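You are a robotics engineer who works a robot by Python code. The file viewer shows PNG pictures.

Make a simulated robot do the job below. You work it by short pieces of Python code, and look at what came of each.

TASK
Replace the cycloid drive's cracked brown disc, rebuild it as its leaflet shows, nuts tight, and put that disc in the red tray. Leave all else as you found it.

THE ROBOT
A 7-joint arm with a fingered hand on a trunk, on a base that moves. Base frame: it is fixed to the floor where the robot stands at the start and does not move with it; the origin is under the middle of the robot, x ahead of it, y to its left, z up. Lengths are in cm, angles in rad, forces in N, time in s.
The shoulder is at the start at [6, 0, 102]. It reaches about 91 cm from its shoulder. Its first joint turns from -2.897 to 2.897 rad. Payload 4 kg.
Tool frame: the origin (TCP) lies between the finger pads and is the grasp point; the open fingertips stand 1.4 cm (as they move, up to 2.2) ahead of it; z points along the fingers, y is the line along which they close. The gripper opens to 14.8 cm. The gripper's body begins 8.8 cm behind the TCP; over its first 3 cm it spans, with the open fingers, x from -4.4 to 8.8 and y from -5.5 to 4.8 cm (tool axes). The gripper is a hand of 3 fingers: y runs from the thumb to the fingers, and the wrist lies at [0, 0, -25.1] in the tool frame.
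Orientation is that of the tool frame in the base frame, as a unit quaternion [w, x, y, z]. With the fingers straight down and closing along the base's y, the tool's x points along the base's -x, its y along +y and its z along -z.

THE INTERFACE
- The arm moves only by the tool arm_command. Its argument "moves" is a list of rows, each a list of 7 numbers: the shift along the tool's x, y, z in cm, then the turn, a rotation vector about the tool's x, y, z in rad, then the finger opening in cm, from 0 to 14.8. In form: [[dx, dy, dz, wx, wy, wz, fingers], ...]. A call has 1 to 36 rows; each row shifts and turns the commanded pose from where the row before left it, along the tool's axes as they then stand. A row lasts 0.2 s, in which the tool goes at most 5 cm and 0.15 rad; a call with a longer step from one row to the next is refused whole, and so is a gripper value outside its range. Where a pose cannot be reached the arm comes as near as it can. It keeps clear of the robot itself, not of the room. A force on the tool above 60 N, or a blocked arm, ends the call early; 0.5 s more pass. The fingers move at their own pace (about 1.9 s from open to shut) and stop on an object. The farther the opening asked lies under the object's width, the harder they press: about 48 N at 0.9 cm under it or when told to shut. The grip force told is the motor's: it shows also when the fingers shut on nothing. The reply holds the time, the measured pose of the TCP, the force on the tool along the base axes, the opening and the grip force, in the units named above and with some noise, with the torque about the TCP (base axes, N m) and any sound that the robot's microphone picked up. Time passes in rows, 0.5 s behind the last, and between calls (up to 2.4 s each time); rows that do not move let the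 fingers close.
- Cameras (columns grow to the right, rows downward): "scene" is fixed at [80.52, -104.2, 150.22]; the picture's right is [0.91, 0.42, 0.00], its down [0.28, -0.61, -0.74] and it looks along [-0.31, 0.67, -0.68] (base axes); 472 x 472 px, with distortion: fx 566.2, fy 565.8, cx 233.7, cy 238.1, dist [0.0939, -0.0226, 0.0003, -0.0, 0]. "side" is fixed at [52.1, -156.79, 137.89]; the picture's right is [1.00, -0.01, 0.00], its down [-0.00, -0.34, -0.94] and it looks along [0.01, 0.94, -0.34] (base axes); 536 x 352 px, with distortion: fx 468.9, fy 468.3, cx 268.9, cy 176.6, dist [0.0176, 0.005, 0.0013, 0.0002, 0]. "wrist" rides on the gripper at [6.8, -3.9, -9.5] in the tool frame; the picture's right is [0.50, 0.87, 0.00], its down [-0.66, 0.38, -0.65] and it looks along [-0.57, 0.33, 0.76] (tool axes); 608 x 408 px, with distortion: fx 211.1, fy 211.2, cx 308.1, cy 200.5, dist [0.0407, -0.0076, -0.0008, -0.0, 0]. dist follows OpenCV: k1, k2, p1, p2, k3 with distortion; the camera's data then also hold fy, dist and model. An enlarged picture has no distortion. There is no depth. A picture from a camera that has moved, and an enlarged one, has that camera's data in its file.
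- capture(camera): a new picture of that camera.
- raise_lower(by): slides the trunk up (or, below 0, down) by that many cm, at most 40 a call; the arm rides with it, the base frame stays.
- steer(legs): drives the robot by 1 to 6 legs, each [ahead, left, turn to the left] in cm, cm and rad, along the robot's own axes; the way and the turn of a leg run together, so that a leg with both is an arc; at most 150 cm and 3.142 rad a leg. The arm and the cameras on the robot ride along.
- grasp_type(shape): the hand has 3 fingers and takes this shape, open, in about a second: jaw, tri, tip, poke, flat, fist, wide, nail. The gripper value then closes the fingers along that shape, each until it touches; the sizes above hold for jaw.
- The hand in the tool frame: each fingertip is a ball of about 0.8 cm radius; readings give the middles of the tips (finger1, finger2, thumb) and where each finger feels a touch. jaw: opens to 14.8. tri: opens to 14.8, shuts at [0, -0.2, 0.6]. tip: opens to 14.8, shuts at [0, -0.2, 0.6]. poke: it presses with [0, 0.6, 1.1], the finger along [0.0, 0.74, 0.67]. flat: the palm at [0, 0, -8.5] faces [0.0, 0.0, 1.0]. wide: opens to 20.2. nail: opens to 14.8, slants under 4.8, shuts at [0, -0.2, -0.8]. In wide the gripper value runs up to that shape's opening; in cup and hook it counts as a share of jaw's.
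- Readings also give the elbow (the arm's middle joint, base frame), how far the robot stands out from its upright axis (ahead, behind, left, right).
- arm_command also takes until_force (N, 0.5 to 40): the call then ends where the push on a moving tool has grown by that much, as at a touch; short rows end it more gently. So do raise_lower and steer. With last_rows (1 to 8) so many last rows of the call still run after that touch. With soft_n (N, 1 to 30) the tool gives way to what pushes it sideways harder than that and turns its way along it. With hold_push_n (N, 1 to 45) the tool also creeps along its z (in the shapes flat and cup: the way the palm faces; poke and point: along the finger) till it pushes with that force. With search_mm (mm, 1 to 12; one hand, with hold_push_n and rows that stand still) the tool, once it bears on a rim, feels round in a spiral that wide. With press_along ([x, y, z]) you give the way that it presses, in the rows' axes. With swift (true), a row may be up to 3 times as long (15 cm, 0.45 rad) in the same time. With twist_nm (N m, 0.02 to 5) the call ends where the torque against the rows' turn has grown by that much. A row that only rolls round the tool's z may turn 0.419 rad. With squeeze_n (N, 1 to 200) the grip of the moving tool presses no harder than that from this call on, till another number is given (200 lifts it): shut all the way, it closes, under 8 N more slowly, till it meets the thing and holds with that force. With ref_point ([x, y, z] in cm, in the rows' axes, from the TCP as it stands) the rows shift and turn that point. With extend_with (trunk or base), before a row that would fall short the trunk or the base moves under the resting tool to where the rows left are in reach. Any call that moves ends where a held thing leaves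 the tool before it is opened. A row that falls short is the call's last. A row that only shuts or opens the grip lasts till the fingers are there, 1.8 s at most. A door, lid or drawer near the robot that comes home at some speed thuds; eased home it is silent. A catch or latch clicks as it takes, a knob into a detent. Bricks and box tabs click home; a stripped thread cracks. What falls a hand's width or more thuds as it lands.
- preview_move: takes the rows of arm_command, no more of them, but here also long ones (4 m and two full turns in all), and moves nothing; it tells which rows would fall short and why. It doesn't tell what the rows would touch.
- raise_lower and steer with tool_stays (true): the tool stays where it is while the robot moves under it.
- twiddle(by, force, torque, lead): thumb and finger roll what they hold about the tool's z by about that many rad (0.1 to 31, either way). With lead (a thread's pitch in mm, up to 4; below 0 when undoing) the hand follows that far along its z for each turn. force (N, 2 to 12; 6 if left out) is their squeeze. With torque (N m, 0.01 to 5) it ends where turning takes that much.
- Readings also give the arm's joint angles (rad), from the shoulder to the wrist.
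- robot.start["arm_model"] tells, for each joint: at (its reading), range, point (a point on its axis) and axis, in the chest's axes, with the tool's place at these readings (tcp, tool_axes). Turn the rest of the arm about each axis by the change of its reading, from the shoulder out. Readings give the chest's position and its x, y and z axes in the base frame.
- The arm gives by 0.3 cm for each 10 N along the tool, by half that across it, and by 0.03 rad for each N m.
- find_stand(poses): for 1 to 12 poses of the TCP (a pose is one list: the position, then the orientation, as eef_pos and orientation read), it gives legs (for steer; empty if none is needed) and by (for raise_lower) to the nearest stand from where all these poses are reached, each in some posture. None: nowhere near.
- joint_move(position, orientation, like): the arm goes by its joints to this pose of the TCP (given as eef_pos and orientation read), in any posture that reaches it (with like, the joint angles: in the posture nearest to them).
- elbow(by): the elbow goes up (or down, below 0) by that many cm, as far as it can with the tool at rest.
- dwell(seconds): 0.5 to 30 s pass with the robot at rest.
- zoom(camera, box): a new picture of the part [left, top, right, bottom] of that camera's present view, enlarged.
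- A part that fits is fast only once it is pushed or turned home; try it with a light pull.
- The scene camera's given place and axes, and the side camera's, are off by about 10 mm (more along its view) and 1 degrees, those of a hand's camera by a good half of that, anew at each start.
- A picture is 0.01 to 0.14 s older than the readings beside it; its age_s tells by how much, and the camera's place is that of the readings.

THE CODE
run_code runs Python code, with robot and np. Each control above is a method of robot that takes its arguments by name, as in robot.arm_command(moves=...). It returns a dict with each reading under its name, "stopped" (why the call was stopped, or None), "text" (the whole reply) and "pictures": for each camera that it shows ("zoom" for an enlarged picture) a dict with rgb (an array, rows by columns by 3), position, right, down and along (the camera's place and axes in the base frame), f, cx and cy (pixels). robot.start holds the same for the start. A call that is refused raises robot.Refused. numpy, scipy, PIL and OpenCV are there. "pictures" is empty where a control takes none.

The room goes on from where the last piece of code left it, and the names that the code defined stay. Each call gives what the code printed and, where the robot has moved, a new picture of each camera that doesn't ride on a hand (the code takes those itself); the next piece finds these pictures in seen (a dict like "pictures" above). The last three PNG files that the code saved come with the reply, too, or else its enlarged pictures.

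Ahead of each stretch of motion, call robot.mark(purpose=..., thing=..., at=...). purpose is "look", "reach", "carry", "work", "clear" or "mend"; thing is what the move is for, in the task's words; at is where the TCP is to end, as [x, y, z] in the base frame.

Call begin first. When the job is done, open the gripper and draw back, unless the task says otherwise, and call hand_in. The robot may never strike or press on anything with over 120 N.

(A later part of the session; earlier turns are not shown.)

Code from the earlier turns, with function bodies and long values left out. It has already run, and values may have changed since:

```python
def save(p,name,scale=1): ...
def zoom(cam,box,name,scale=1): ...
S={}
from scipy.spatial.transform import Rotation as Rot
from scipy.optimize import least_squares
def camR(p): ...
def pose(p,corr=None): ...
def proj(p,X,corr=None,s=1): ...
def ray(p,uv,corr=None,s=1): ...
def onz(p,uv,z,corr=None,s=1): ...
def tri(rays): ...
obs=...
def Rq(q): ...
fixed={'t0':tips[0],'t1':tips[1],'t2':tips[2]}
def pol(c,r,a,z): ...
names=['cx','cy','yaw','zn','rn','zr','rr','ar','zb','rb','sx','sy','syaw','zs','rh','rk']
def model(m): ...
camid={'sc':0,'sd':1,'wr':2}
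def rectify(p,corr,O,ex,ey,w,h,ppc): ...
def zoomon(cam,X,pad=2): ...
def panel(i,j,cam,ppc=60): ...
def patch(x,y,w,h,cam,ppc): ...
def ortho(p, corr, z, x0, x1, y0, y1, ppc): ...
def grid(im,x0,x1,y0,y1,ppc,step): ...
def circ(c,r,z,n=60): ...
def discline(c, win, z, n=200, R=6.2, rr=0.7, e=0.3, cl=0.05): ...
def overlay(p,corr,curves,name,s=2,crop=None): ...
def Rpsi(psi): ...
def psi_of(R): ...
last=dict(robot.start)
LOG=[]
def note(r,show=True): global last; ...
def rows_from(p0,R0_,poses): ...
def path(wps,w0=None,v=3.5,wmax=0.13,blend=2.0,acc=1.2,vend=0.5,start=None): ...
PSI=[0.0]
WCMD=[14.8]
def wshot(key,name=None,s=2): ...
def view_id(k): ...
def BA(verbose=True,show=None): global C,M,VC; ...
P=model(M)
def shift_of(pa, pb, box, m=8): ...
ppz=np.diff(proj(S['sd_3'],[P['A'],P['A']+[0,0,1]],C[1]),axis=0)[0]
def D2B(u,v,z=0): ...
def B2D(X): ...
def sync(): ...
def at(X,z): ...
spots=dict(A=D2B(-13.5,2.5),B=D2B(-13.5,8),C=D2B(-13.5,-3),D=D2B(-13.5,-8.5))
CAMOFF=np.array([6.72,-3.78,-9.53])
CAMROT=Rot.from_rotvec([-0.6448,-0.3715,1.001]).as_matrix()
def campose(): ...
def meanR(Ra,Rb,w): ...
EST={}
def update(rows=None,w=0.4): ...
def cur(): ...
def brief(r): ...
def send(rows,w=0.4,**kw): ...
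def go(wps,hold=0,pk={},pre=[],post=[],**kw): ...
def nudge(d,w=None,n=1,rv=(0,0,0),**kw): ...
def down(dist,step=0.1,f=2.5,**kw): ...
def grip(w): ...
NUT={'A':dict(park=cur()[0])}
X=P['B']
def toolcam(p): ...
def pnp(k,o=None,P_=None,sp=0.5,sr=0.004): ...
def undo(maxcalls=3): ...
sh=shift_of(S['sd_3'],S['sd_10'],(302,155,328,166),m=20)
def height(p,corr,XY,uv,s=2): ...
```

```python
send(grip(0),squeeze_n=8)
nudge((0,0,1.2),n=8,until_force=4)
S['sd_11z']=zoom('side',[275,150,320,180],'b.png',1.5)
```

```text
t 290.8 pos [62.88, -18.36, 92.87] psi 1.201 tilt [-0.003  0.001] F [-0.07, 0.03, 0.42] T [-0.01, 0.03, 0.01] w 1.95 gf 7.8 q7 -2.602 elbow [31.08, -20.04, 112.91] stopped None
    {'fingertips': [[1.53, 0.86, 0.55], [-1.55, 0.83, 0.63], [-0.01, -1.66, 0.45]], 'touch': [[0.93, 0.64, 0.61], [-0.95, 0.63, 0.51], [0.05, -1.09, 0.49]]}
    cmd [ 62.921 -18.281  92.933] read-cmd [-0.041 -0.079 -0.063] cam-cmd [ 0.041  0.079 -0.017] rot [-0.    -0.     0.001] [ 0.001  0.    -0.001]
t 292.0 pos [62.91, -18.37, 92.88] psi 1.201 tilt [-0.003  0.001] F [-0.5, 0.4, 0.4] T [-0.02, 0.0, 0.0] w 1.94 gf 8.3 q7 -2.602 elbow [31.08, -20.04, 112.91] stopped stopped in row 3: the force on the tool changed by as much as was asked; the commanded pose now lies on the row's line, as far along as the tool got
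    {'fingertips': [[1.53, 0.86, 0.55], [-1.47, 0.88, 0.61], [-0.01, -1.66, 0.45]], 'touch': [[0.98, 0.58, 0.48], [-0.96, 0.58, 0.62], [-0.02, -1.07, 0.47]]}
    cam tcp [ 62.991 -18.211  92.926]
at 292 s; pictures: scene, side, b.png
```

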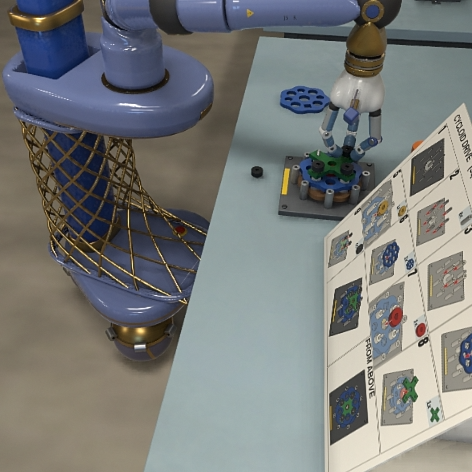

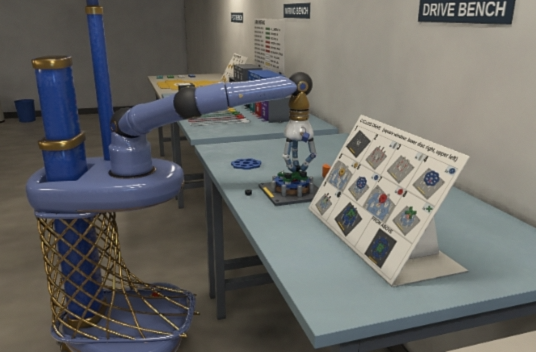

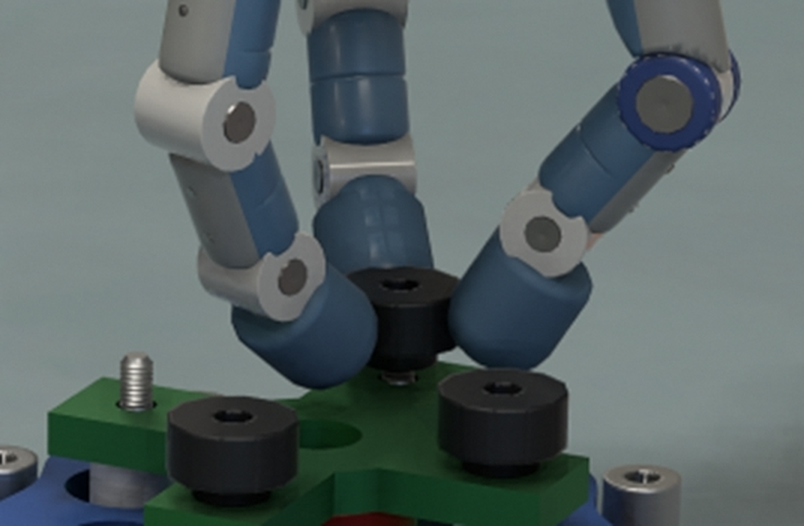

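```python
def rollrows(a,w,vmax=0.41):
    # a: turn about the tool's z (positive = clockwise from above)
    n=int(np.ceil(abs(a)/vmax))+1; st=np.ones(n); st[0]=st[-1]=0.5; st*=a/st.sum()
    return [[0,0,0,0,0,float(s),float(w)] for s in st]
robot.mark(purpose='work',thing='second nut',at=list(at(X,93.4)))
p,_=cur()
rows=grip(3.1)+[[*map(float,EST['R'].T@np.array([X[0]-p[0],X[1]-p[1],0])),0,0,0,3.1]]+rollrows(4.6,3.1)
send(rows)
```

```text
t 296.3 pos [62.44, -18.18, 93.07] psi 2.883 tilt [-0.001  0.004] F [0.2, -0.8, -0.3] T [0.01, 0.04, 0.0] w 3.18 gf 0.1 q7 1.876 elbow [30.23, -17.25, 118.43] stopped None
    {'fingertips': [[1.99, 1.23, 0.68], [-1.97, 1.19, 0.61], [-0.05, -2.34, 0.54]]}
    cmd [ 62.751 -18.19   92.903] read-cmd [-0.311  0.01   0.167] cam-cmd [-0.022  0.202  0.101] rot [ 0.003 -0.002 -0.001] [ 0.003 -0.    -0.   ]
at 296 s; pictures: scene, side
```

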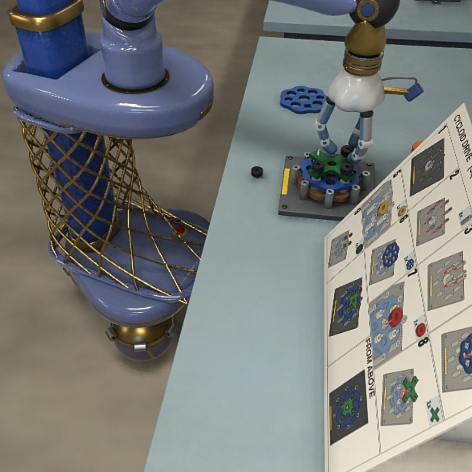

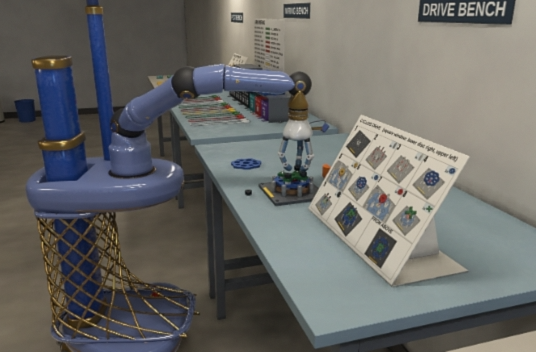

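```python
S['wr_12d']=zoom('wrist',[230,125,400,275],'a.png',2)
S['sd_12z']=zoom('side',[275,155,320,185],'b.png',2)
```

```text
at 296 s; pictures: a.png, b.png
```

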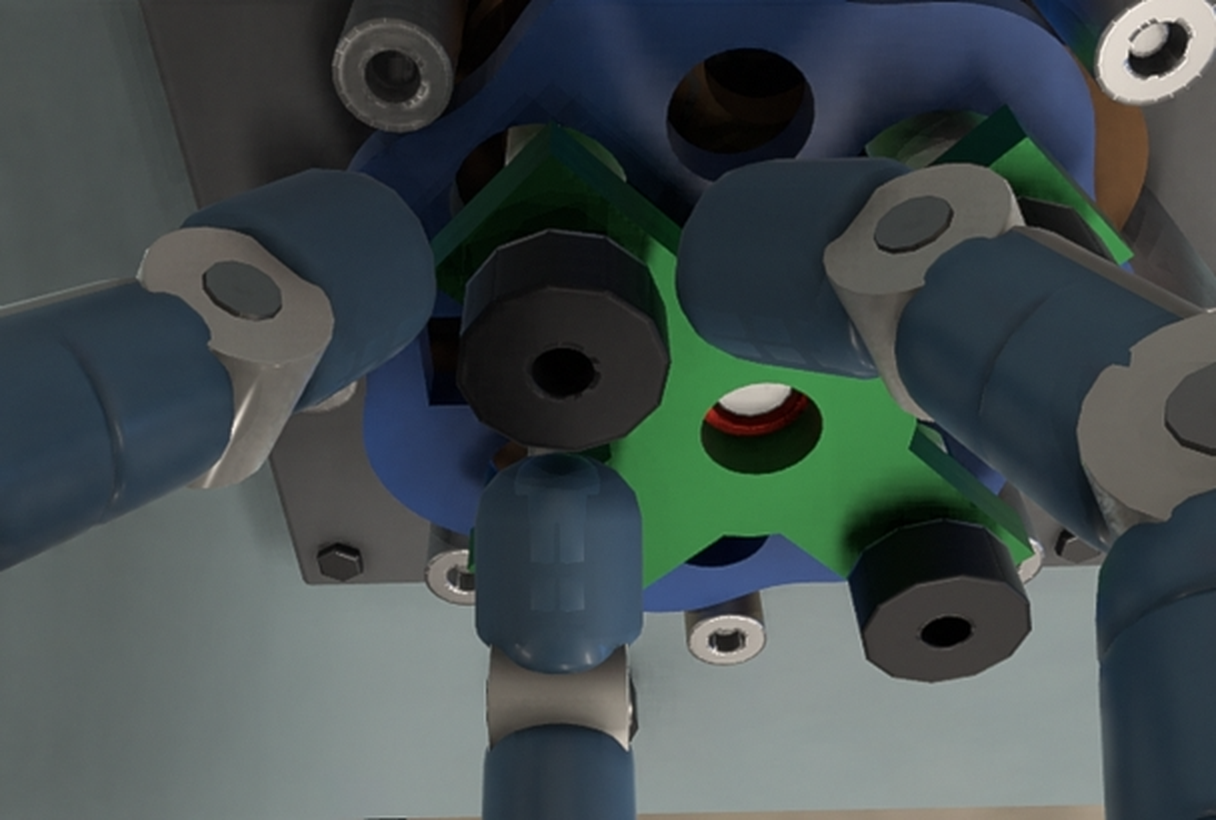

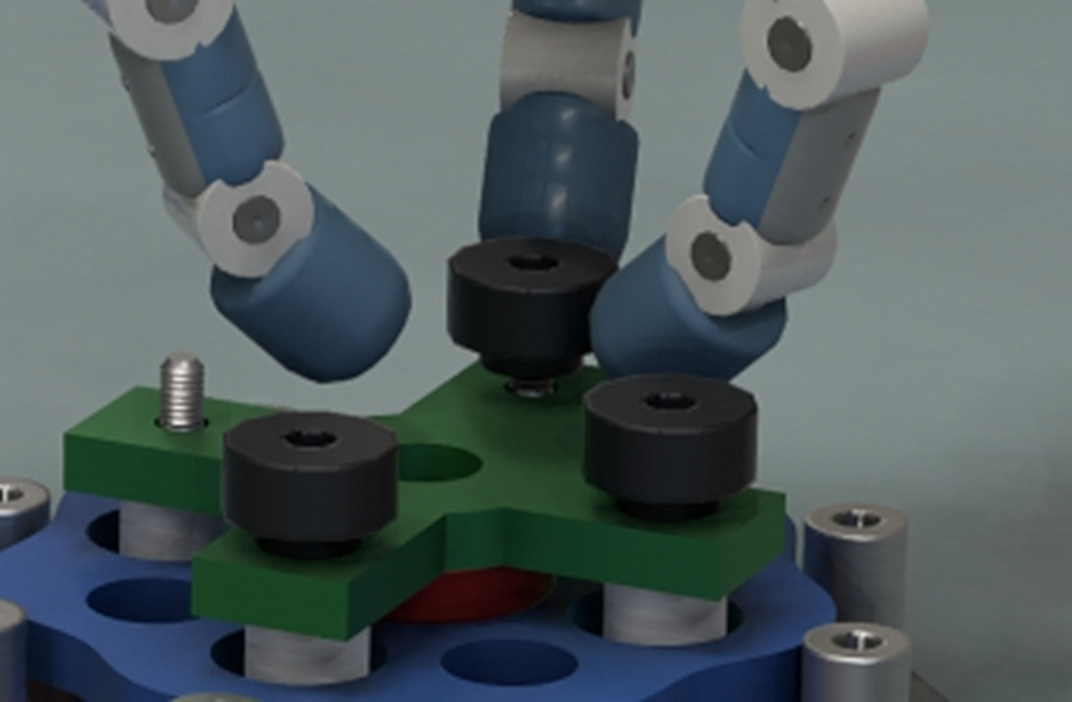

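```python
obs['wr_10d']=dict(Bu=(555,390),R5=(205,89),R7=(764,424))
obs['wr_12d']=dict(Bu=(563,372),C=(946,632),R6=(392,73),R1=(726,639),b1=(339,562),R4=(1158,44))
obs['wr_9d']['As']=(205,534)
obs['sd_10z']=dict(Bu=(534,262),C=(311,438),D=(670,401),As=(182,357)); obs['sc_10z']=dict(Bu=(574,317),C=(179,521),D=(572,556),As=(189,339))
_model=model
def model(m):
    P=_model(m); P['Bu']=P['B']+[0,0,0.347]
    for k in 'ABCD': P[k+'s']=P[k]+[0,0,-0.51]
    return P
def fuse(k):
    # camera pose of a wrist picture: mean of its own pose and of the one that follows from the nearest reading
    p=S[k]
    if 'fused' in p: return
    Rg=camR(p)@CAMROT.T; g=p['position']-Rg@CAMOFF
    l=min(LOG,key=lambda l:np.linalg.norm(np.array(l['eef_pos'])-g)+20*Rot.from_matrix(Rq(l['orientation'])@Rg.T).magnitude())
    R=meanR(Rg,Rq(l['orientation']),0.5); t=(g+l['eef_pos'])/2
    p=dict(p); p['position']=t+R@CAMOFF; p['right'],p['down'],p['along']=(R@CAMROT).T; p['fused']=1; S[k]=p
for k in obs:
    if k.startswith('wr') and 'hand' not in k: fuse(k)
S['wr_2hand']=toolcam(S['wr_2d']); obs['wr_2hand']=dict(v1=(440,672),v0=(622,440),v2=(250,442))
fixed.update(v0=np.array([2.12,1.24,0.6]),v1=np.array([-2.12,1.24,0.6]),v2=np.array([0,-2.46,0.6]))
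def BA(show=[]):
    global M,C,VC,P,VID
    vs=[]; vid={}
    for k in obs:
        if k.startswith('wr') and 'hand' not in k:
            for i,v in enumerate(vs):
                if np.linalg.norm(v-S[k]['position'])<0.03: vid[k]=i;break
            else: vid[k]=len(vs); vs.append(S[k]['position'])
    n=len(names)
    def unpack(x): return dict(zip(names,x[:n])),x[n:n+18].reshape(3,6),x[n+18:].reshape(-1,6)
    def cc(k,c,v): return c[camid[k[:2]]]+(v[vid[k]] if k in vid else 0)
    def res(x):
        m,c,v=unpack(x); P=model(m); out=[]
        for k,o in obs.items():
            ks=list(o); u=proj(S[k],np.array([P[a] for a in ks]),cc(k,c,v),2)
            sg=np.array([7 if 'hand' in k else (2.5 if a[0]=='R' else 1.2) for a in ks])[:,None]
            out.append(((u-np.array([o[a] for a in ks]))/sg).ravel())
        out.append((c/np.array([[.7,.7,1,.012,.012,.012]]*2+[[.35,.35,.5,.007,.007,.007]])).ravel())
        out.append((v/np.array([.06,.06,.06,.0012,.0012,.0012])).ravel())
        out.append([(m['rn']-3.5)/.01,(m['rr']-6.2)/.01,(m['rb']-10.607)/.02,m['ar']/.001,(m['rh']-3.5)/.01,(m['zr']-m['zs']-3.8)/0.03])
        return np.concatenate(out)
    r=least_squares(res,np.r_[[M[n_] for n_ in names],C.ravel(),np.zeros(6*len(vs))],loss='soft_l1',f_scale=2)
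    M,C,VC=unpack(r.x); sd=np.sqrt(np.diag(np.linalg.inv(r.jac.T@r.jac))); P=model(M); VID=vid
    print(' '.join('%s=%.3f(%.3f)'%(k,M[k],s) for k,s in zip(names,sd))); print(C); print(sd[n+12:n+18]); print(VC[:,:3].round(2).tolist()); print('rms',np.sqrt(np.mean(r.fun**2)))
    for k in show:
        o=obs[k]; ks=list(o); u=proj(S[k],np.array([P[a] for a in ks]),cc(k,C,VC),2); print(k,np.round(u-np.array([o[a] for a in ks]),1).tolist())
BA(['wr_10d','wr_12d','wr_2hand'])
print(P['B'])
for k in ['wr_9d','wr_10d','wr_12d']: print(k,pnp(k,sr=0.0015)[0])
print(proj(toolcam(S['wr_9d']),[[0,0,0],[0,0,0.17],[0,0,0.3]],C[2],2))
```

```text
cx=61.160(0.024) cy=-21.288(0.027) yaw=0.298(0.002) zn=92.396(0.050) rn=3.501(0.005) zr=89.544(0.051) rr=6.205(0.008) ar=-0.000(0.001) zb=86.383(0.052) rb=10.591(0.012) sx=45.887(0.061) sy=7.573(0.072) syaw=0.559(0.002) zs=85.745(0.056) rh=3.498(0.007) rk=3.582(0.012)
[[-0.077  0.368  0.493 -0.003  0.001 -0.013]
 [-0.004  0.161 -0.289  0.009  0.004 -0.004]
 [ 0.145 -0.25   0.165 -0.    -0.     0.007]]
[0.033 0.038 0.048 0.001 0.001 0.002]
[[-0.0, -0.02, -0.02], [-0.02, -0.02, 0.04], [-0.08, -0.0, -0.0], [0.04, 0.01, -0.06], [0.03, -0.06, -0.04], [0.01, 0.05, 0.05], [0.04, 0.04, 0.02], [0.04, 0.05, 0.01], [0.01, -0.04, 0.0]]
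rms 0.5857272516585734
wr_10d [[0.2, 0.1], [-0.4, 1.1], [-0.1, -0.6]]
wr_12d [[-0.7, -0.7], [0.5, -1.0], [-0.4, 0.9], [0.3, 0.3], [0.4, 1.3], [1.0, 2.2]]
wr_2hand [[-2.7, -0.5], [1.4, -0.3], [-11.2, -0.5]]
[ 62.799 -18.195  92.396]
wr_9d [ 62.787 -17.956  92.502]
wr_10d [ 62.872 -18.233  92.951]
wr_12d [ 62.615 -18.095  93.011]
[[548.584 399.119]
 [548.74  388.722]
 [548.858 380.918]]
at 296 s; pictures: none, as the robot has not moved
```

```python
def shiftrow(d,w): return [[*map(float,EST['R'].T@np.array(d,float)),0,0,0,float(w)]]
send(shiftrow((0.13,-0.08,-0.05),3.1)+grip(0)+shiftrow((0,0,0.06),0)+rollrows(-4.6,0),squeeze_n=8)
nudge((0,0,1.2),n=8,until_force=3)
S['sd_13z']=zoom('side',[275,155,320,185],'b.png',2)
```

```text
t 300.4 pos [62.75, -18.23, 93.09] psi 1.205 tilt [-0.002  0.003] F [2.0, 0.5, -0.5] T [0.02, -0.05, 0.0] w 1.73 gf 8.1 q7 -2.602 elbow [30.63, -20.34, 112.92] stopped None
    {'fingertips': [[1.51, 0.8, 0.6], [-1.37, 0.81, 0.6], [0.03, -1.73, 0.63]], 'touch': [[1.05, 0.57, 0.53], [-0.86, 0.55, 0.61], [-0.01, -1.11, 0.52]]}
    cmd [ 62.814 -18.227  92.967] read-cmd [-0.064 -0.003  0.123] cam-cmd [0.078 0.016 0.039] rot [ 0.001 -0.     0.005] [ 0.002 -0.     0.004]
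t 302.3 pos [62.75, -18.32, 94.13] psi 1.201 tilt [-0.002  0.003] F [-0.3, -0.4, -0.3] T [0.03, -0.03, 0.02] w 1.71 gf 5.4 q7 -2.609 elbow [30.77, -19.86, 113.34] stopped None
    {'fingertips': [[1.54, 0.88, 0.59], [-1.37, 0.81, 0.6], [0.03, -1.73, 0.63]], 'touch': [[1.14, 0.46, 0.58], [-0.9, 0.62, 0.55], [-0.14, -1.14, 0.55]]}
    cmd [ 62.817 -18.225  94.199] read-cmd [-0.067 -0.095 -0.069] cam-cmd [ 0.04  -0.153  0.01 ] rot [ 0.    -0.    -0.001] [-0.001  0.001 -0.002]
at 302 s; pictures: scene, side, b.png
```

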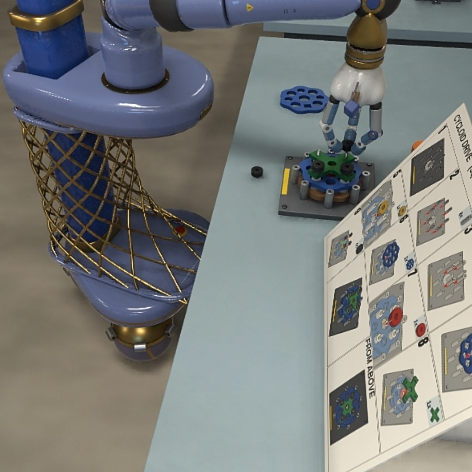

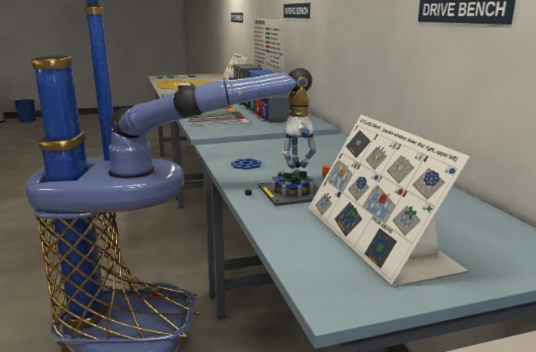

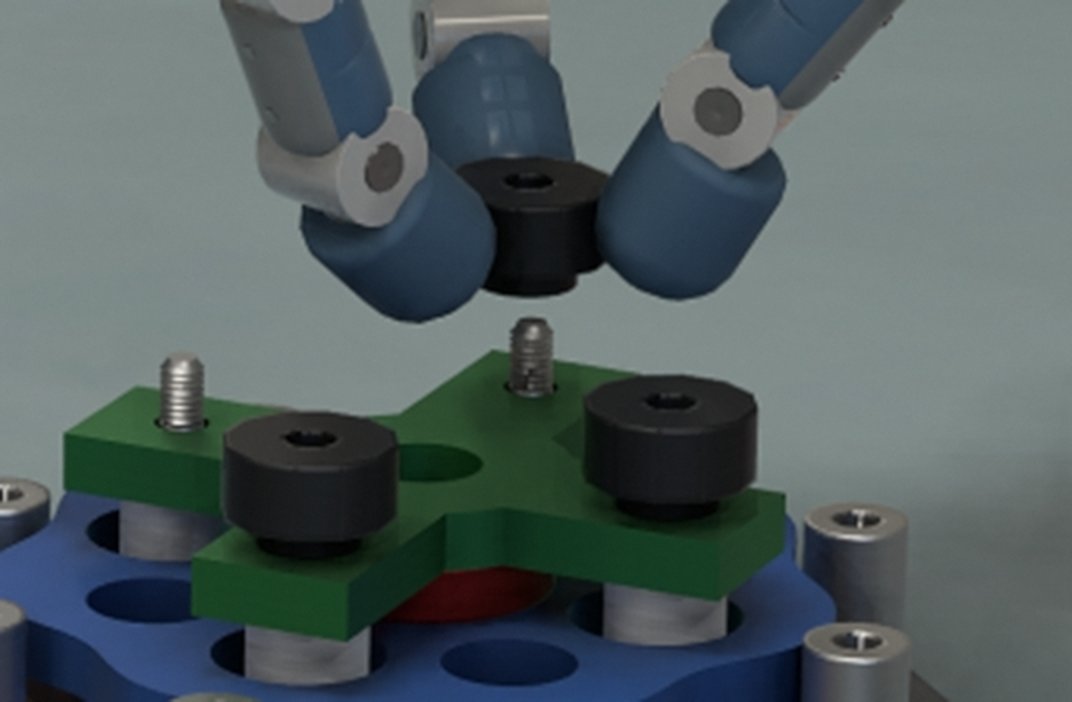

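```python
def sync():
    ps=psi_of(EST['R']); est=-1.45-last['joint angles'][6]
    PSI[0]=ps+2*np.pi*np.round((est-ps)/(2*np.pi)); return PSI[0]
def park(k,label,via,psi=-1.2):
    p,_=cur(); X=spots[k]; ps=PSI[0]
    robot.mark(purpose='carry',thing=label,at=list(at(X,86.55)))
    go([(at(p,95.4),ps-0.1,0),(at(via,95.0),psi+0.35,0),(at(X,89.5),psi,0),(at(X,86.95),psi,0)],squeeze_n=8,pk=dict(v=3,blend=1.5,wmax=0.145))
    r=down(0.9); NUT[k]=dict(park=cur()[0],psi=psi); return r
r=park('B','second nut',D2B(-12,7.5))
assert r['stopped']
p,_=cur(); X=P['C']
robot.mark(purpose='clear',thing='second nut',at=list(at(p,90)))
send(grip(3.3))
robot.mark(purpose='reach',thing='third nut',at=list(at(X,92.55)))
go([(at(p,89),-1.2,3.3),(at(D2B(-11.5,6),95.3),-2.0,3.3),(at(X,95.5),-3.9,3.3),(at(X,94.2),-4.0,3.3)],pk=dict(v=3.5,wmax=0.145,blend=1.5))
S['wr_14d']=zoom('wrist',[230,125,400,275],'a.png',2)
```

```text
t 306.7 pos [45.8, -17.69, 87.04] psi -1.199 tilt [-0.004  0.001] F [-0.5, 0.0, 0.1] T [-0.01, -0.02, 0.0] w 1.78 gf 5.5 q7 -0.045 elbow [16.04, -24.66, 123.24] stopped None
    {'fingertips': [[1.61, 0.89, 0.61], [-1.37, 0.96, 0.56], [-0.01, -1.6, 0.57]], 'touch': [[1.07, 0.51, 0.64], [-0.93, 0.56, 0.61], [0.07, -1.12, 0.59]]}
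    cmd [ 45.855 -17.643  86.95 ] read-cmd [-0.055 -0.047  0.09 ] cam-cmd [-0.053 -0.007 -0.005] rot [0.001 0.004 0.001] [-0.002  0.005 -0.001]
t 308.7 pos [45.8, -17.58, 86.55] psi -1.198 tilt [-0.004 -0.002] F [0.2, 0.8, 0.6] T [-0.01, 0.0, 0.04] w 1.71 gf 7.0 q7 -0.04 elbow [16.42, -24.89, 122.83] stopped stopped in row 8: the force on the tool changed by as much as was asked; the commanded pose now lies on the row's line, as far along as the tool got
    {'fingertips': [[1.5, 0.86, 0.56], [-1.41, 0.78, 0.63], [-0.01, -1.6, 0.57]], 'touch': [[1.01, 0.59, 0.61], [-0.89, 0.57, 0.58], [0.0, -1.14, 0.54]]}
    cam tcp [ 45.799 -17.526  86.528]
t 310.1 pos [45.8, -17.58, 86.52] psi -1.199 tilt [-0.004 -0.002] F [-0.31, -0.25, 0.83] T [-0.02, -0.01, -0.02] w 3.24 gf 0.1 q7 -0.04 elbow [16.42, -24.89, 122.83] stopped None
    {'fingertips': [[2.12, 1.24, 0.61], [-2.08, 1.16, 0.59], [0.05, -2.37, 0.64]], 'touch': [None, [-1.77, 1.49, 1.56], None]}
    cmd [ 45.8   -17.553  86.539] read-cmd [ 0.    -0.027 -0.019] cam-cmd [-0.001  0.015 -0.04 ] rot [-0.  0. -0.] [ 0.    -0.001 -0.001]
t 315.1 pos [59.53, -24.52, 94.24] psi 2.283 tilt [ 0. -0.] F [-0.1, -1.1, 0.2] T [0.0, 0.0, -0.02] w 3.21 gf 0.0 q7 2.344 elbow [27.12, -19.47, 119.84] stopped None
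    {'fingertips': [[2.12, 1.3, 0.54], [-2.08, 1.16, 0.59], [0.05, -2.37, 0.64]]}
    cmd [ 59.522 -24.382  94.2  ] read-cmd [ 0.008 -0.138  0.04 ] cam-cmd [ 0.243 -0.031  0.089] rot [ 0. -0.  0.] [ 0.003  0.    -0.001]
at 315 s; pictures: scene, side, a.png
```

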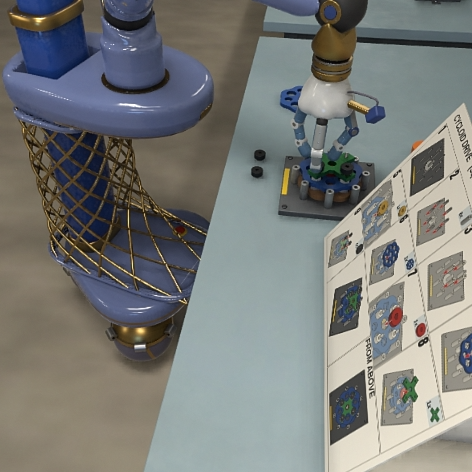

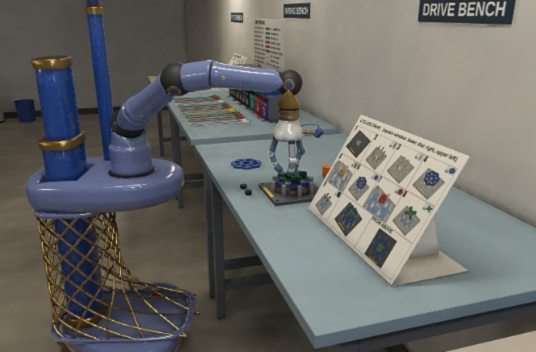

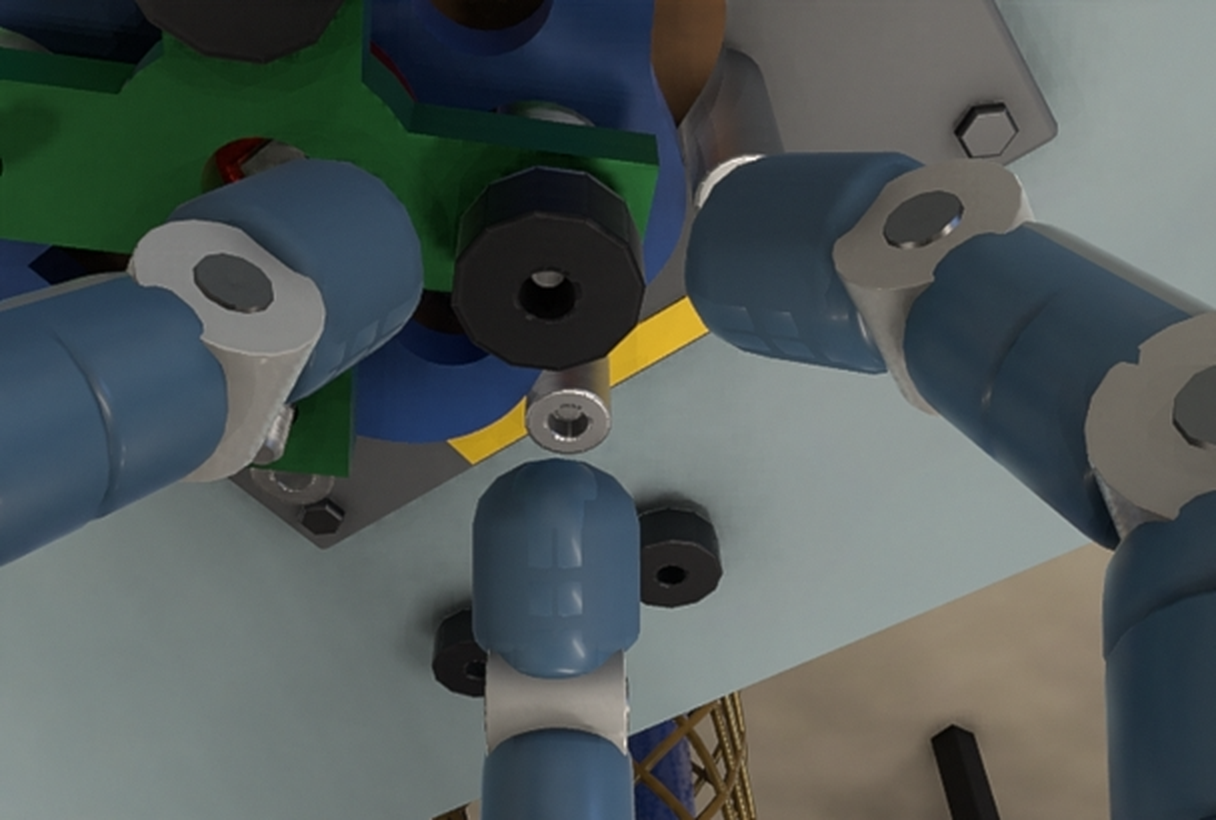

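```python
obs['wr_14d']=dict(C=(548,295),R1=(568,421),b2=(987,130),b1=(322,517)); fuse('wr_14d')
t,R,e=pnp('wr_14d',sp=0.1,sr=0.0015); print(t,e,EST['p'],X); EST['p']=t
go([(at(X,92.55),-4.1,3.3)],pk=dict(v=1.0,wmax=0.1),until_force=4)
robot.mark(purpose='work',thing='third nut',at=list(at(X,93.0)))
def undo_stroke(a,first=False):
    rows=[] if first else grip(3.1)+rollrows(a,3.1)
    rows+=grip(0)+shiftrow((0,0,a/(2*np.pi)*0.1),0)+rollrows(-a,0)
    return send(rows,squeeze_n=8)
S['sd_a']=zoom('side',[275,155,320,185],'t.png',2)
undo_stroke(5.3,True)
S['sd_b']=zoom('side',[275,155,320,185],'a.png',1.5)
S['wr_15d']=zoom('wrist',[230,125,400,275],'b.png',1.5)
```

```text
[ 59.515 -24.407  94.289] 0.5906122009764878 [ 59.573 -24.416  94.226] [ 59.522 -24.382  92.396]
t 316.6 pos [59.44, -24.44, 92.54] psi 2.183 tilt [0.003 0.001] F [-0.1, 0.3, 1.0] T [0.0, 0.0, 0.03] w 3.25 gf 0.1 q7 2.457 elbow [27.4, -19.63, 119.62] stopped None
    {'fingertips': [[2.12, 1.3, 0.54], [-2.08, 1.16, 0.59], [0.05, -2.37, 0.64]]}
    cmd [ 59.522 -24.382  92.55 ] read-cmd [-0.082 -0.058 -0.01 ] cam-cmd [ 0.081  0.116 -0.058] rot [ 0.001 -0.003 -0.   ] [ 0.002 -0.002 -0.003]
t 320.6 pos [59.62, -24.38, 92.52] psi 1.201 tilt [0.002 0.004] F [5.0, 2.4, 0.6] T [0.01, -0.02, 0.0] w 1.01 gf 7.6 q7 -2.688 elbow [27.1, -23.8, 113.38] stopped None
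    {'fingertips': [[1.29, 0.73, 0.49], [-1.19, 0.49, 0.65], [-0.02, -1.28, 0.55]], 'touch': [[1.09, 0.58, 0.5], [-0.99, 0.39, 0.68], [0.0, -1.17, 0.53]]}
    cmd [ 59.522 -24.371  92.621] read-cmd [ 0.098 -0.009 -0.101] cam-cmd [0.424 0.008 0.039] rot [ 0.003 -0.001  0.002] [ 0.002 -0.001  0.003]
at 321 s; pictures: scene, side, t.png, a.png, b.png
```

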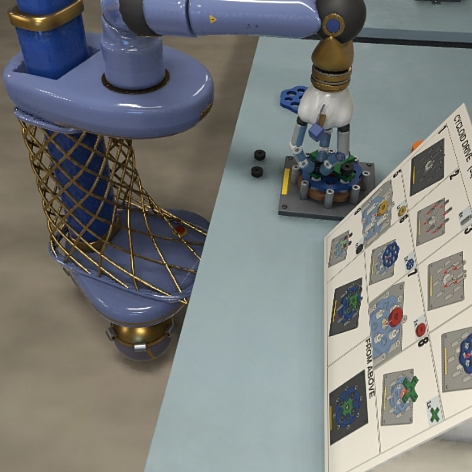

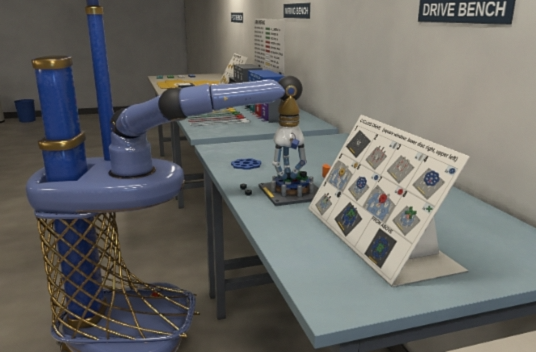

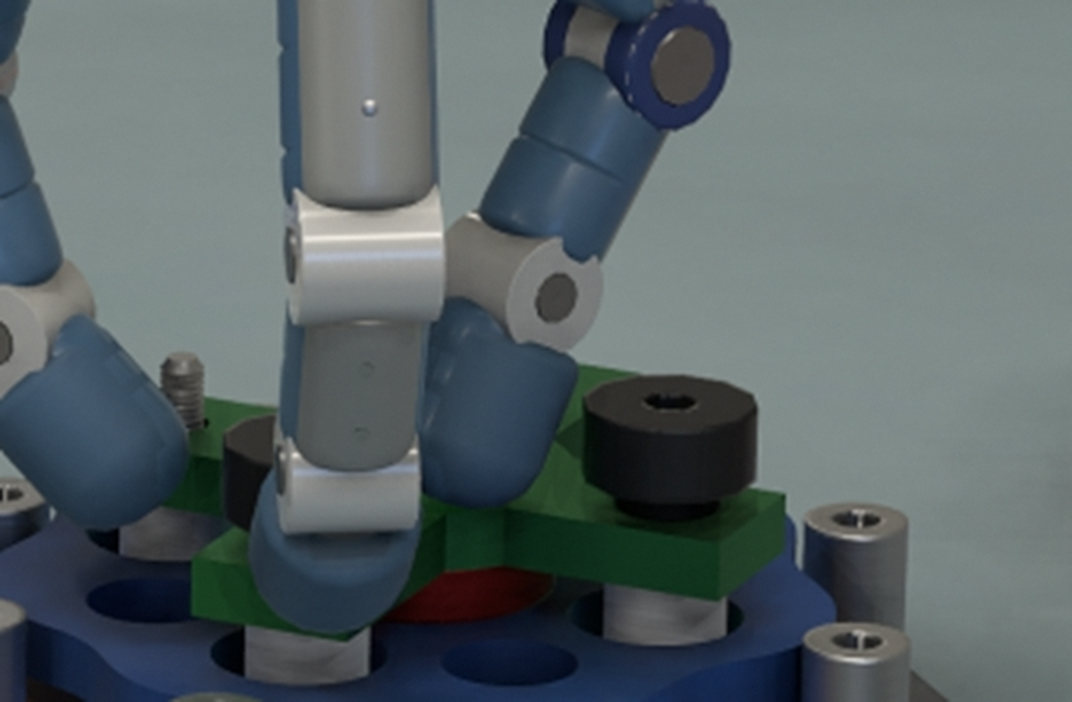

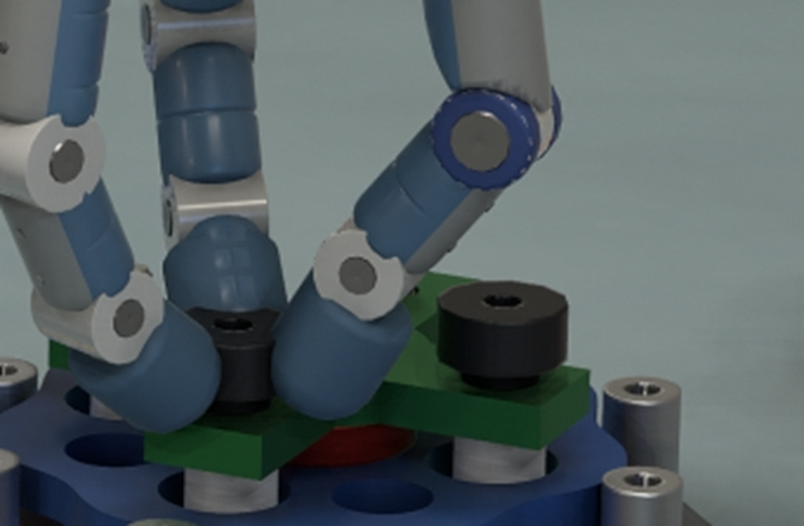

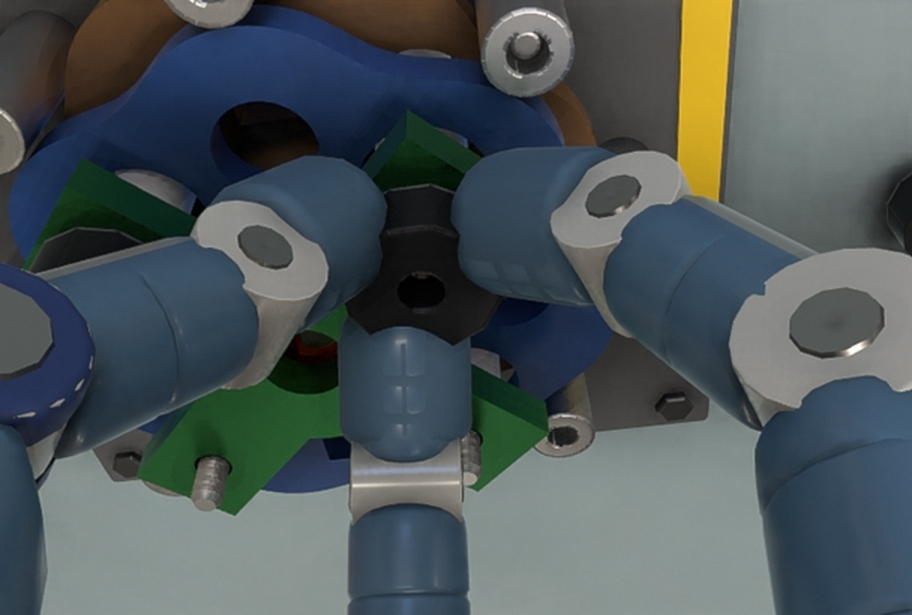

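```python
def undo_stroke(a,first=False,w=1.7,wo=3.1):
    rows=[] if first else grip(wo)+rollrows(a,wo)
    rows+=grip(w)+shiftrow((0,0,a/(2*np.pi)*0.1),w)+rollrows(-a,w)
    return send(rows,squeeze_n=8)
undo_stroke(5.3)
S['sd_b']=zoom('side',[275,155,320,185],'a.png',2)
```

```text
t 329.9 pos [59.33, -24.46, 92.6] psi 1.198 tilt [ 0.004 -0.002] F [-0.5, 0.8, 0.7] T [-0.01, 0.01, -0.01] w 1.95 gf 7.8 q7 -2.676 elbow [27.07, -24.06, 113.24] stopped None
    {'fingertips': [[1.49, 0.83, 0.45], [-1.36, 0.86, 0.55], [0.02, -1.56, 0.57]], 'touch': [[0.96, 0.62, 0.52], [-0.83, 0.56, 0.56], [-0.05, -1.24, 0.53]]}
    cmd [ 59.626 -24.371  92.693] read-cmd [-0.296 -0.089 -0.093] cam-cmd [ 0.006 -0.097 -0.112] rot [-0.004 -0.002 -0.002] [-0.001 -0.004 -0.001]
at 330 s; pictures: scene, side, a.png
```

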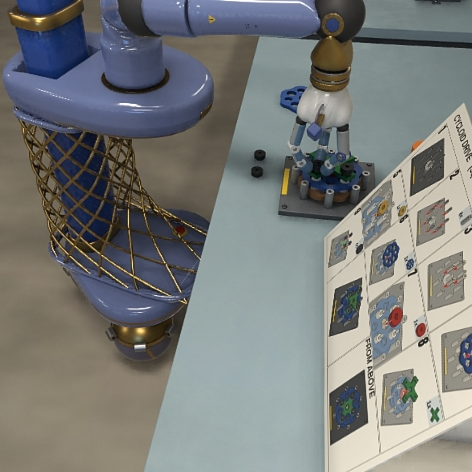

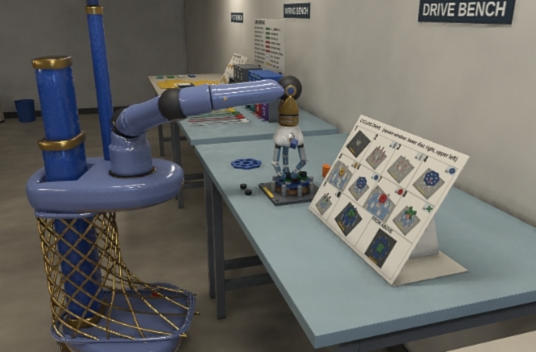

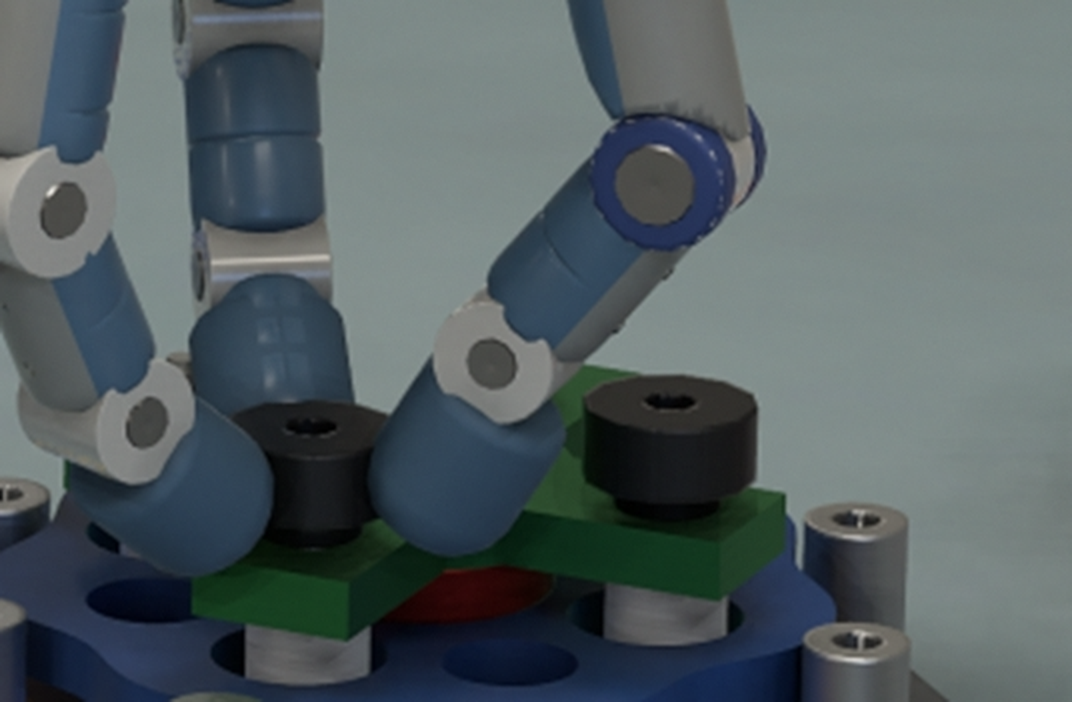

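```python
for i in range(3): undo_stroke(5.3)
r=nudge((0,0,1.2),n=8,until_force=3)
S['sd_b']=zoom('side',[275,155,320,185],'a.png',1.5)
```

```text
t 338.8 pos [59.43, -24.54, 92.79] psi 1.197 tilt [0.001 0.003] F [1.4, 1.2, 0.0] T [-0.04, 0.01, -0.04] w 2.25 gf 8.5 q7 -2.677 elbow [27.4, -23.98, 113.01] stopped None
    {'fingertips': [[1.49, 0.83, 0.45], [-1.5, 0.78, 0.5], [0.02, -1.74, 0.56]], 'touch': [[0.87, 0.59, 0.45], [-1.01, 0.45, 0.49], [-0.02, -1.08, 0.46]]}
    cmd [ 59.568 -24.408  92.736] read-cmd [-0.138 -0.132  0.054] cam-cmd [ 0.1   -0.081 -0.002] rot [ 0.002  0.002 -0.003] [ 0.003 -0.001 -0.002]
t 347.2 pos [59.43, -24.52, 92.98] psi 1.197 tilt [0.003 0.002] F [0.7, 0.8, 1.4] T [0.04, 0.01, -0.03] w 2.21 gf 6.7 q7 -2.684 elbow [27.19, -24.01, 113.5] stopped None
    {'fingertips': [[1.47, 0.8, 0.5], [-1.5, 0.78, 0.5], [0.02, -1.74, 0.56]], 'touch': [[0.87, 0.44, 0.6], [-1.05, 0.48, 0.47], [-0.04, -1.24, 0.55]]}
    cmd [ 59.56  -24.45   92.831] read-cmd [-0.13  -0.07   0.149] cam-cmd [0.022 0.085 0.078] rot [ 0.001 -0.001 -0.002] [ 0.001 -0.002 -0.001]
t 355.5 pos [59.36, -24.52, 93.12] psi 1.201 tilt [ 0.001 -0.002] F [0.1, 0.7, -0.3] T [0.06, -0.02, 0.01] w 2.43 gf 8.2 q7 -2.684 elbow [27.29, -23.72, 113.13] stopped None
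    {'fingertips': [[1.41, 0.75, 0.4], [-1.43, 0.89, 0.53], [-0.07, -1.73, 0.37]], 'touch': [[0.91, 0.62, 0.4], [-0.96, 0.59, 0.55], [-0.02, -1.22, 0.35]]}
    cmd [ 59.538 -24.447  92.961] read-cmd [-0.178 -0.073  0.159] cam-cmd [ 0.115 -0.07  -0.045] rot [-0.004  0.002  0.003] [-0.002  0.     0.002]
t 357.8 pos [59.44, -24.47, 94.19] psi 1.198 tilt [ 0.003 -0.001] F [-0.1, -0.4, -0.4] T [-0.03, -0.03, 0.02] w 2.43 gf 7.8 q7 -2.695 elbow [27.16, -23.28, 114.1] stopped None
    {'fingertips': [[1.41, 0.75, 0.4], [-1.43, 0.89, 0.53], [-0.07, -1.73, 0.37]], 'touch': [[0.83, 0.59, 0.47], [-0.91, 0.59, 0.35], [-0.02, -1.15, 0.35]]}
    cmd [ 59.526 -24.476  94.184] read-cmd [-0.086  0.006  0.006] cam-cmd [ 0.074  0.066 -0.002] rot [-0.001 -0.    -0.001] [-0.     0.    -0.001]
at 358 s; pictures: scene, side, a.png
```

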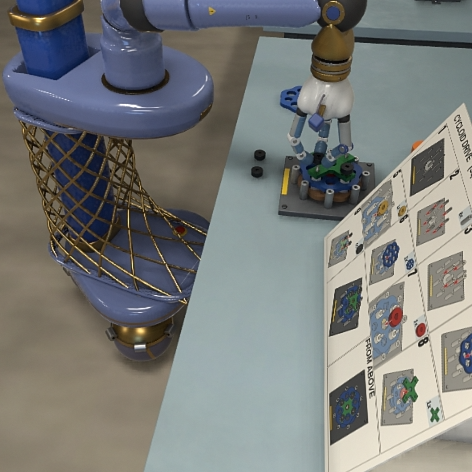

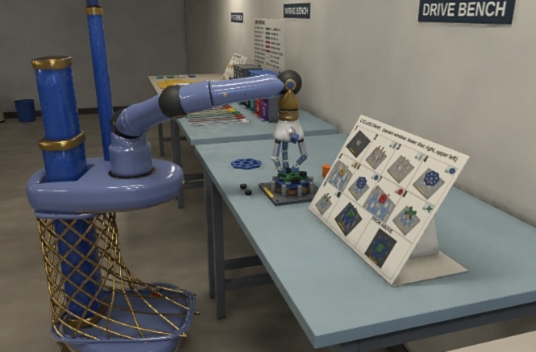

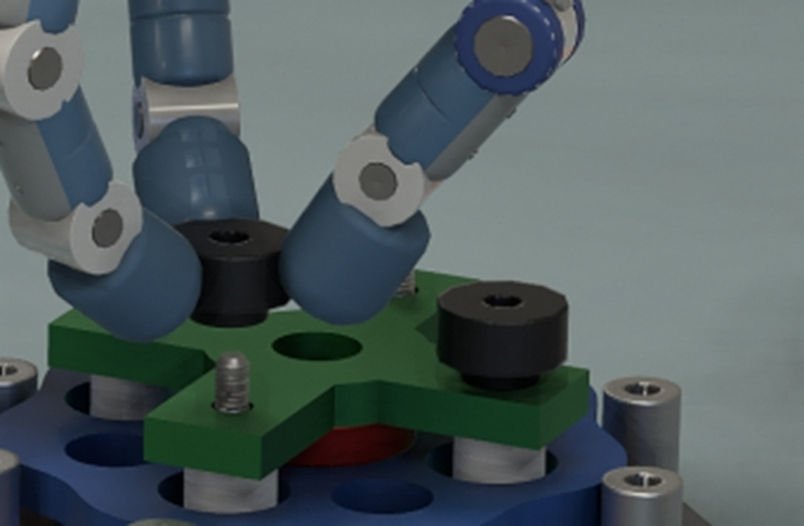

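```python
def park(k,label,via,psi=-1.2):
    p,_=cur(); X=spots[k]; ps=PSI[0]; w=WCMD[0]
    robot.mark(purpose='carry',thing=label,at=list(at(X,86.5)))
    go([(at(p,95.4),ps-0.1,w),(at(via,95.0),psi+0.35,w),(at(X,89.5),psi,w),(at(X,86.95),psi,w)],pk=dict(v=3,blend=1.5,wmax=0.145))
    r=down(0.8,f=2); NUT[k]=dict(park=cur()[0],psi=psi); return r
r=park('C','third nut',D2B(-12,-3))
assert r['stopped']
p,_=cur(); X=P['D']
robot.mark(purpose='clear',thing='third nut',at=list(at(p,90)))
send(grip(3.1))
robot.mark(purpose='reach',thing='fourth nut',at=list(at(X,92.55)))
go([(at(p,89),-1.2,3.1),(at(D2B(-11.5,-3),95.3),-2.0,3.1),(at(X,95.5),-3.7,3.1),(at(X,94.2),-3.8,3.1)],pk=dict(v=3.5,wmax=0.145,blend=1.5))
S['wr_16d']=zoom('wrist',[230,125,400,275],'a.png',2)
S['sd_c']=zoom('side',[250,90,400,200],'b.png',2)
```

```text
t 362.1 pos [49.01, -28.17, 86.9] psi -1.198 tilt [-0.002 -0.003] F [0.2, 0.5, -0.7] T [0.0, -0.03, 0.02] w 2.3 gf 5.5 q7 -0.3 elbow [17.29, -27.52, 118.32] stopped None
    {'fingertips': [[1.45, 0.95, 0.52], [-1.51, 0.81, 0.47], [-0.01, -1.8, 0.51]], 'touch': [[0.89, 0.62, 0.49], [-0.87, 0.46, 0.47], [-0.05, -1.22, 0.48]]}
    cmd [ 49.111 -28.15   86.95 ] read-cmd [-0.101 -0.02  -0.05 ] cam-cmd [-0.128  0.001 -0.041] rot [-0.003  0.002  0.002] [-0.003  0.002  0.002]
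t 364.0 pos [48.97, -28.14, 86.66] psi -1.198 tilt [-0.002 -0.003] F [-0.8, 0.6, 1.9] T [0.01, 0.02, 0.0] w 2.31 gf 7.0 q7 -0.298 elbow [17.06, -27.36, 118.63] stopped stopped in row 7: the force on the tool changed by as much as was asked; the commanded pose now lies on the row's line, as far along as the tool got
    {'fingertips': [[1.48, 0.76, 0.5], [-1.46, 0.92, 0.45], [-0.01, -1.8, 0.51]], 'touch': [[0.89, 0.6, 0.52], [-0.92, 0.53, 0.51], [0.03, -1.24, 0.46]]}
    cam tcp [ 48.898 -28.218  86.565]
t 365.3 pos [48.97, -28.14, 86.63] psi -1.198 tilt [-0.002 -0.003] F [0.17, 0.07, 0.83] T [0.02, 0.0, 0.01] w 3.01 gf 0.0 q7 -0.298 elbow [17.06, -27.36, 118.63] stopped None
    {'fingertips': [[1.94, 1.12, 0.68], [-1.91, 1.06, 0.63], [0.05, -2.35, 0.54]]}
    cmd [ 48.934 -28.179  86.612] read-cmd [0.036 0.039 0.018] cam-cmd [-0.034 -0.037 -0.077] rot [ 0. -0.  0.] [-0.  0. -0.]
t 370.2 pos [64.35, -22.92, 94.19] psi 2.482 tilt [0.004 0.007] F [0.7, -0.2, -0.3] T [-0.04, -0.03, -0.01] w 2.98 gf 0.1 q7 2.1 elbow [32.58, -16.59, 114.95] stopped None
    {'fingertips': [[1.94, 1.12, 0.68], [-1.98, 1.17, 0.57], [0.01, -2.42, 0.57]]}
    cmd [ 64.254 -22.927  94.2  ] read-cmd [ 0.096  0.007 -0.01 ] cam-cmd [ 0.284  0.131 -0.001] rot [ 0.007 -0.004 -0.002] [ 0.007 -0.003 -0.002]
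at 370 s; pictures: scene, side, a.png, b.png
```

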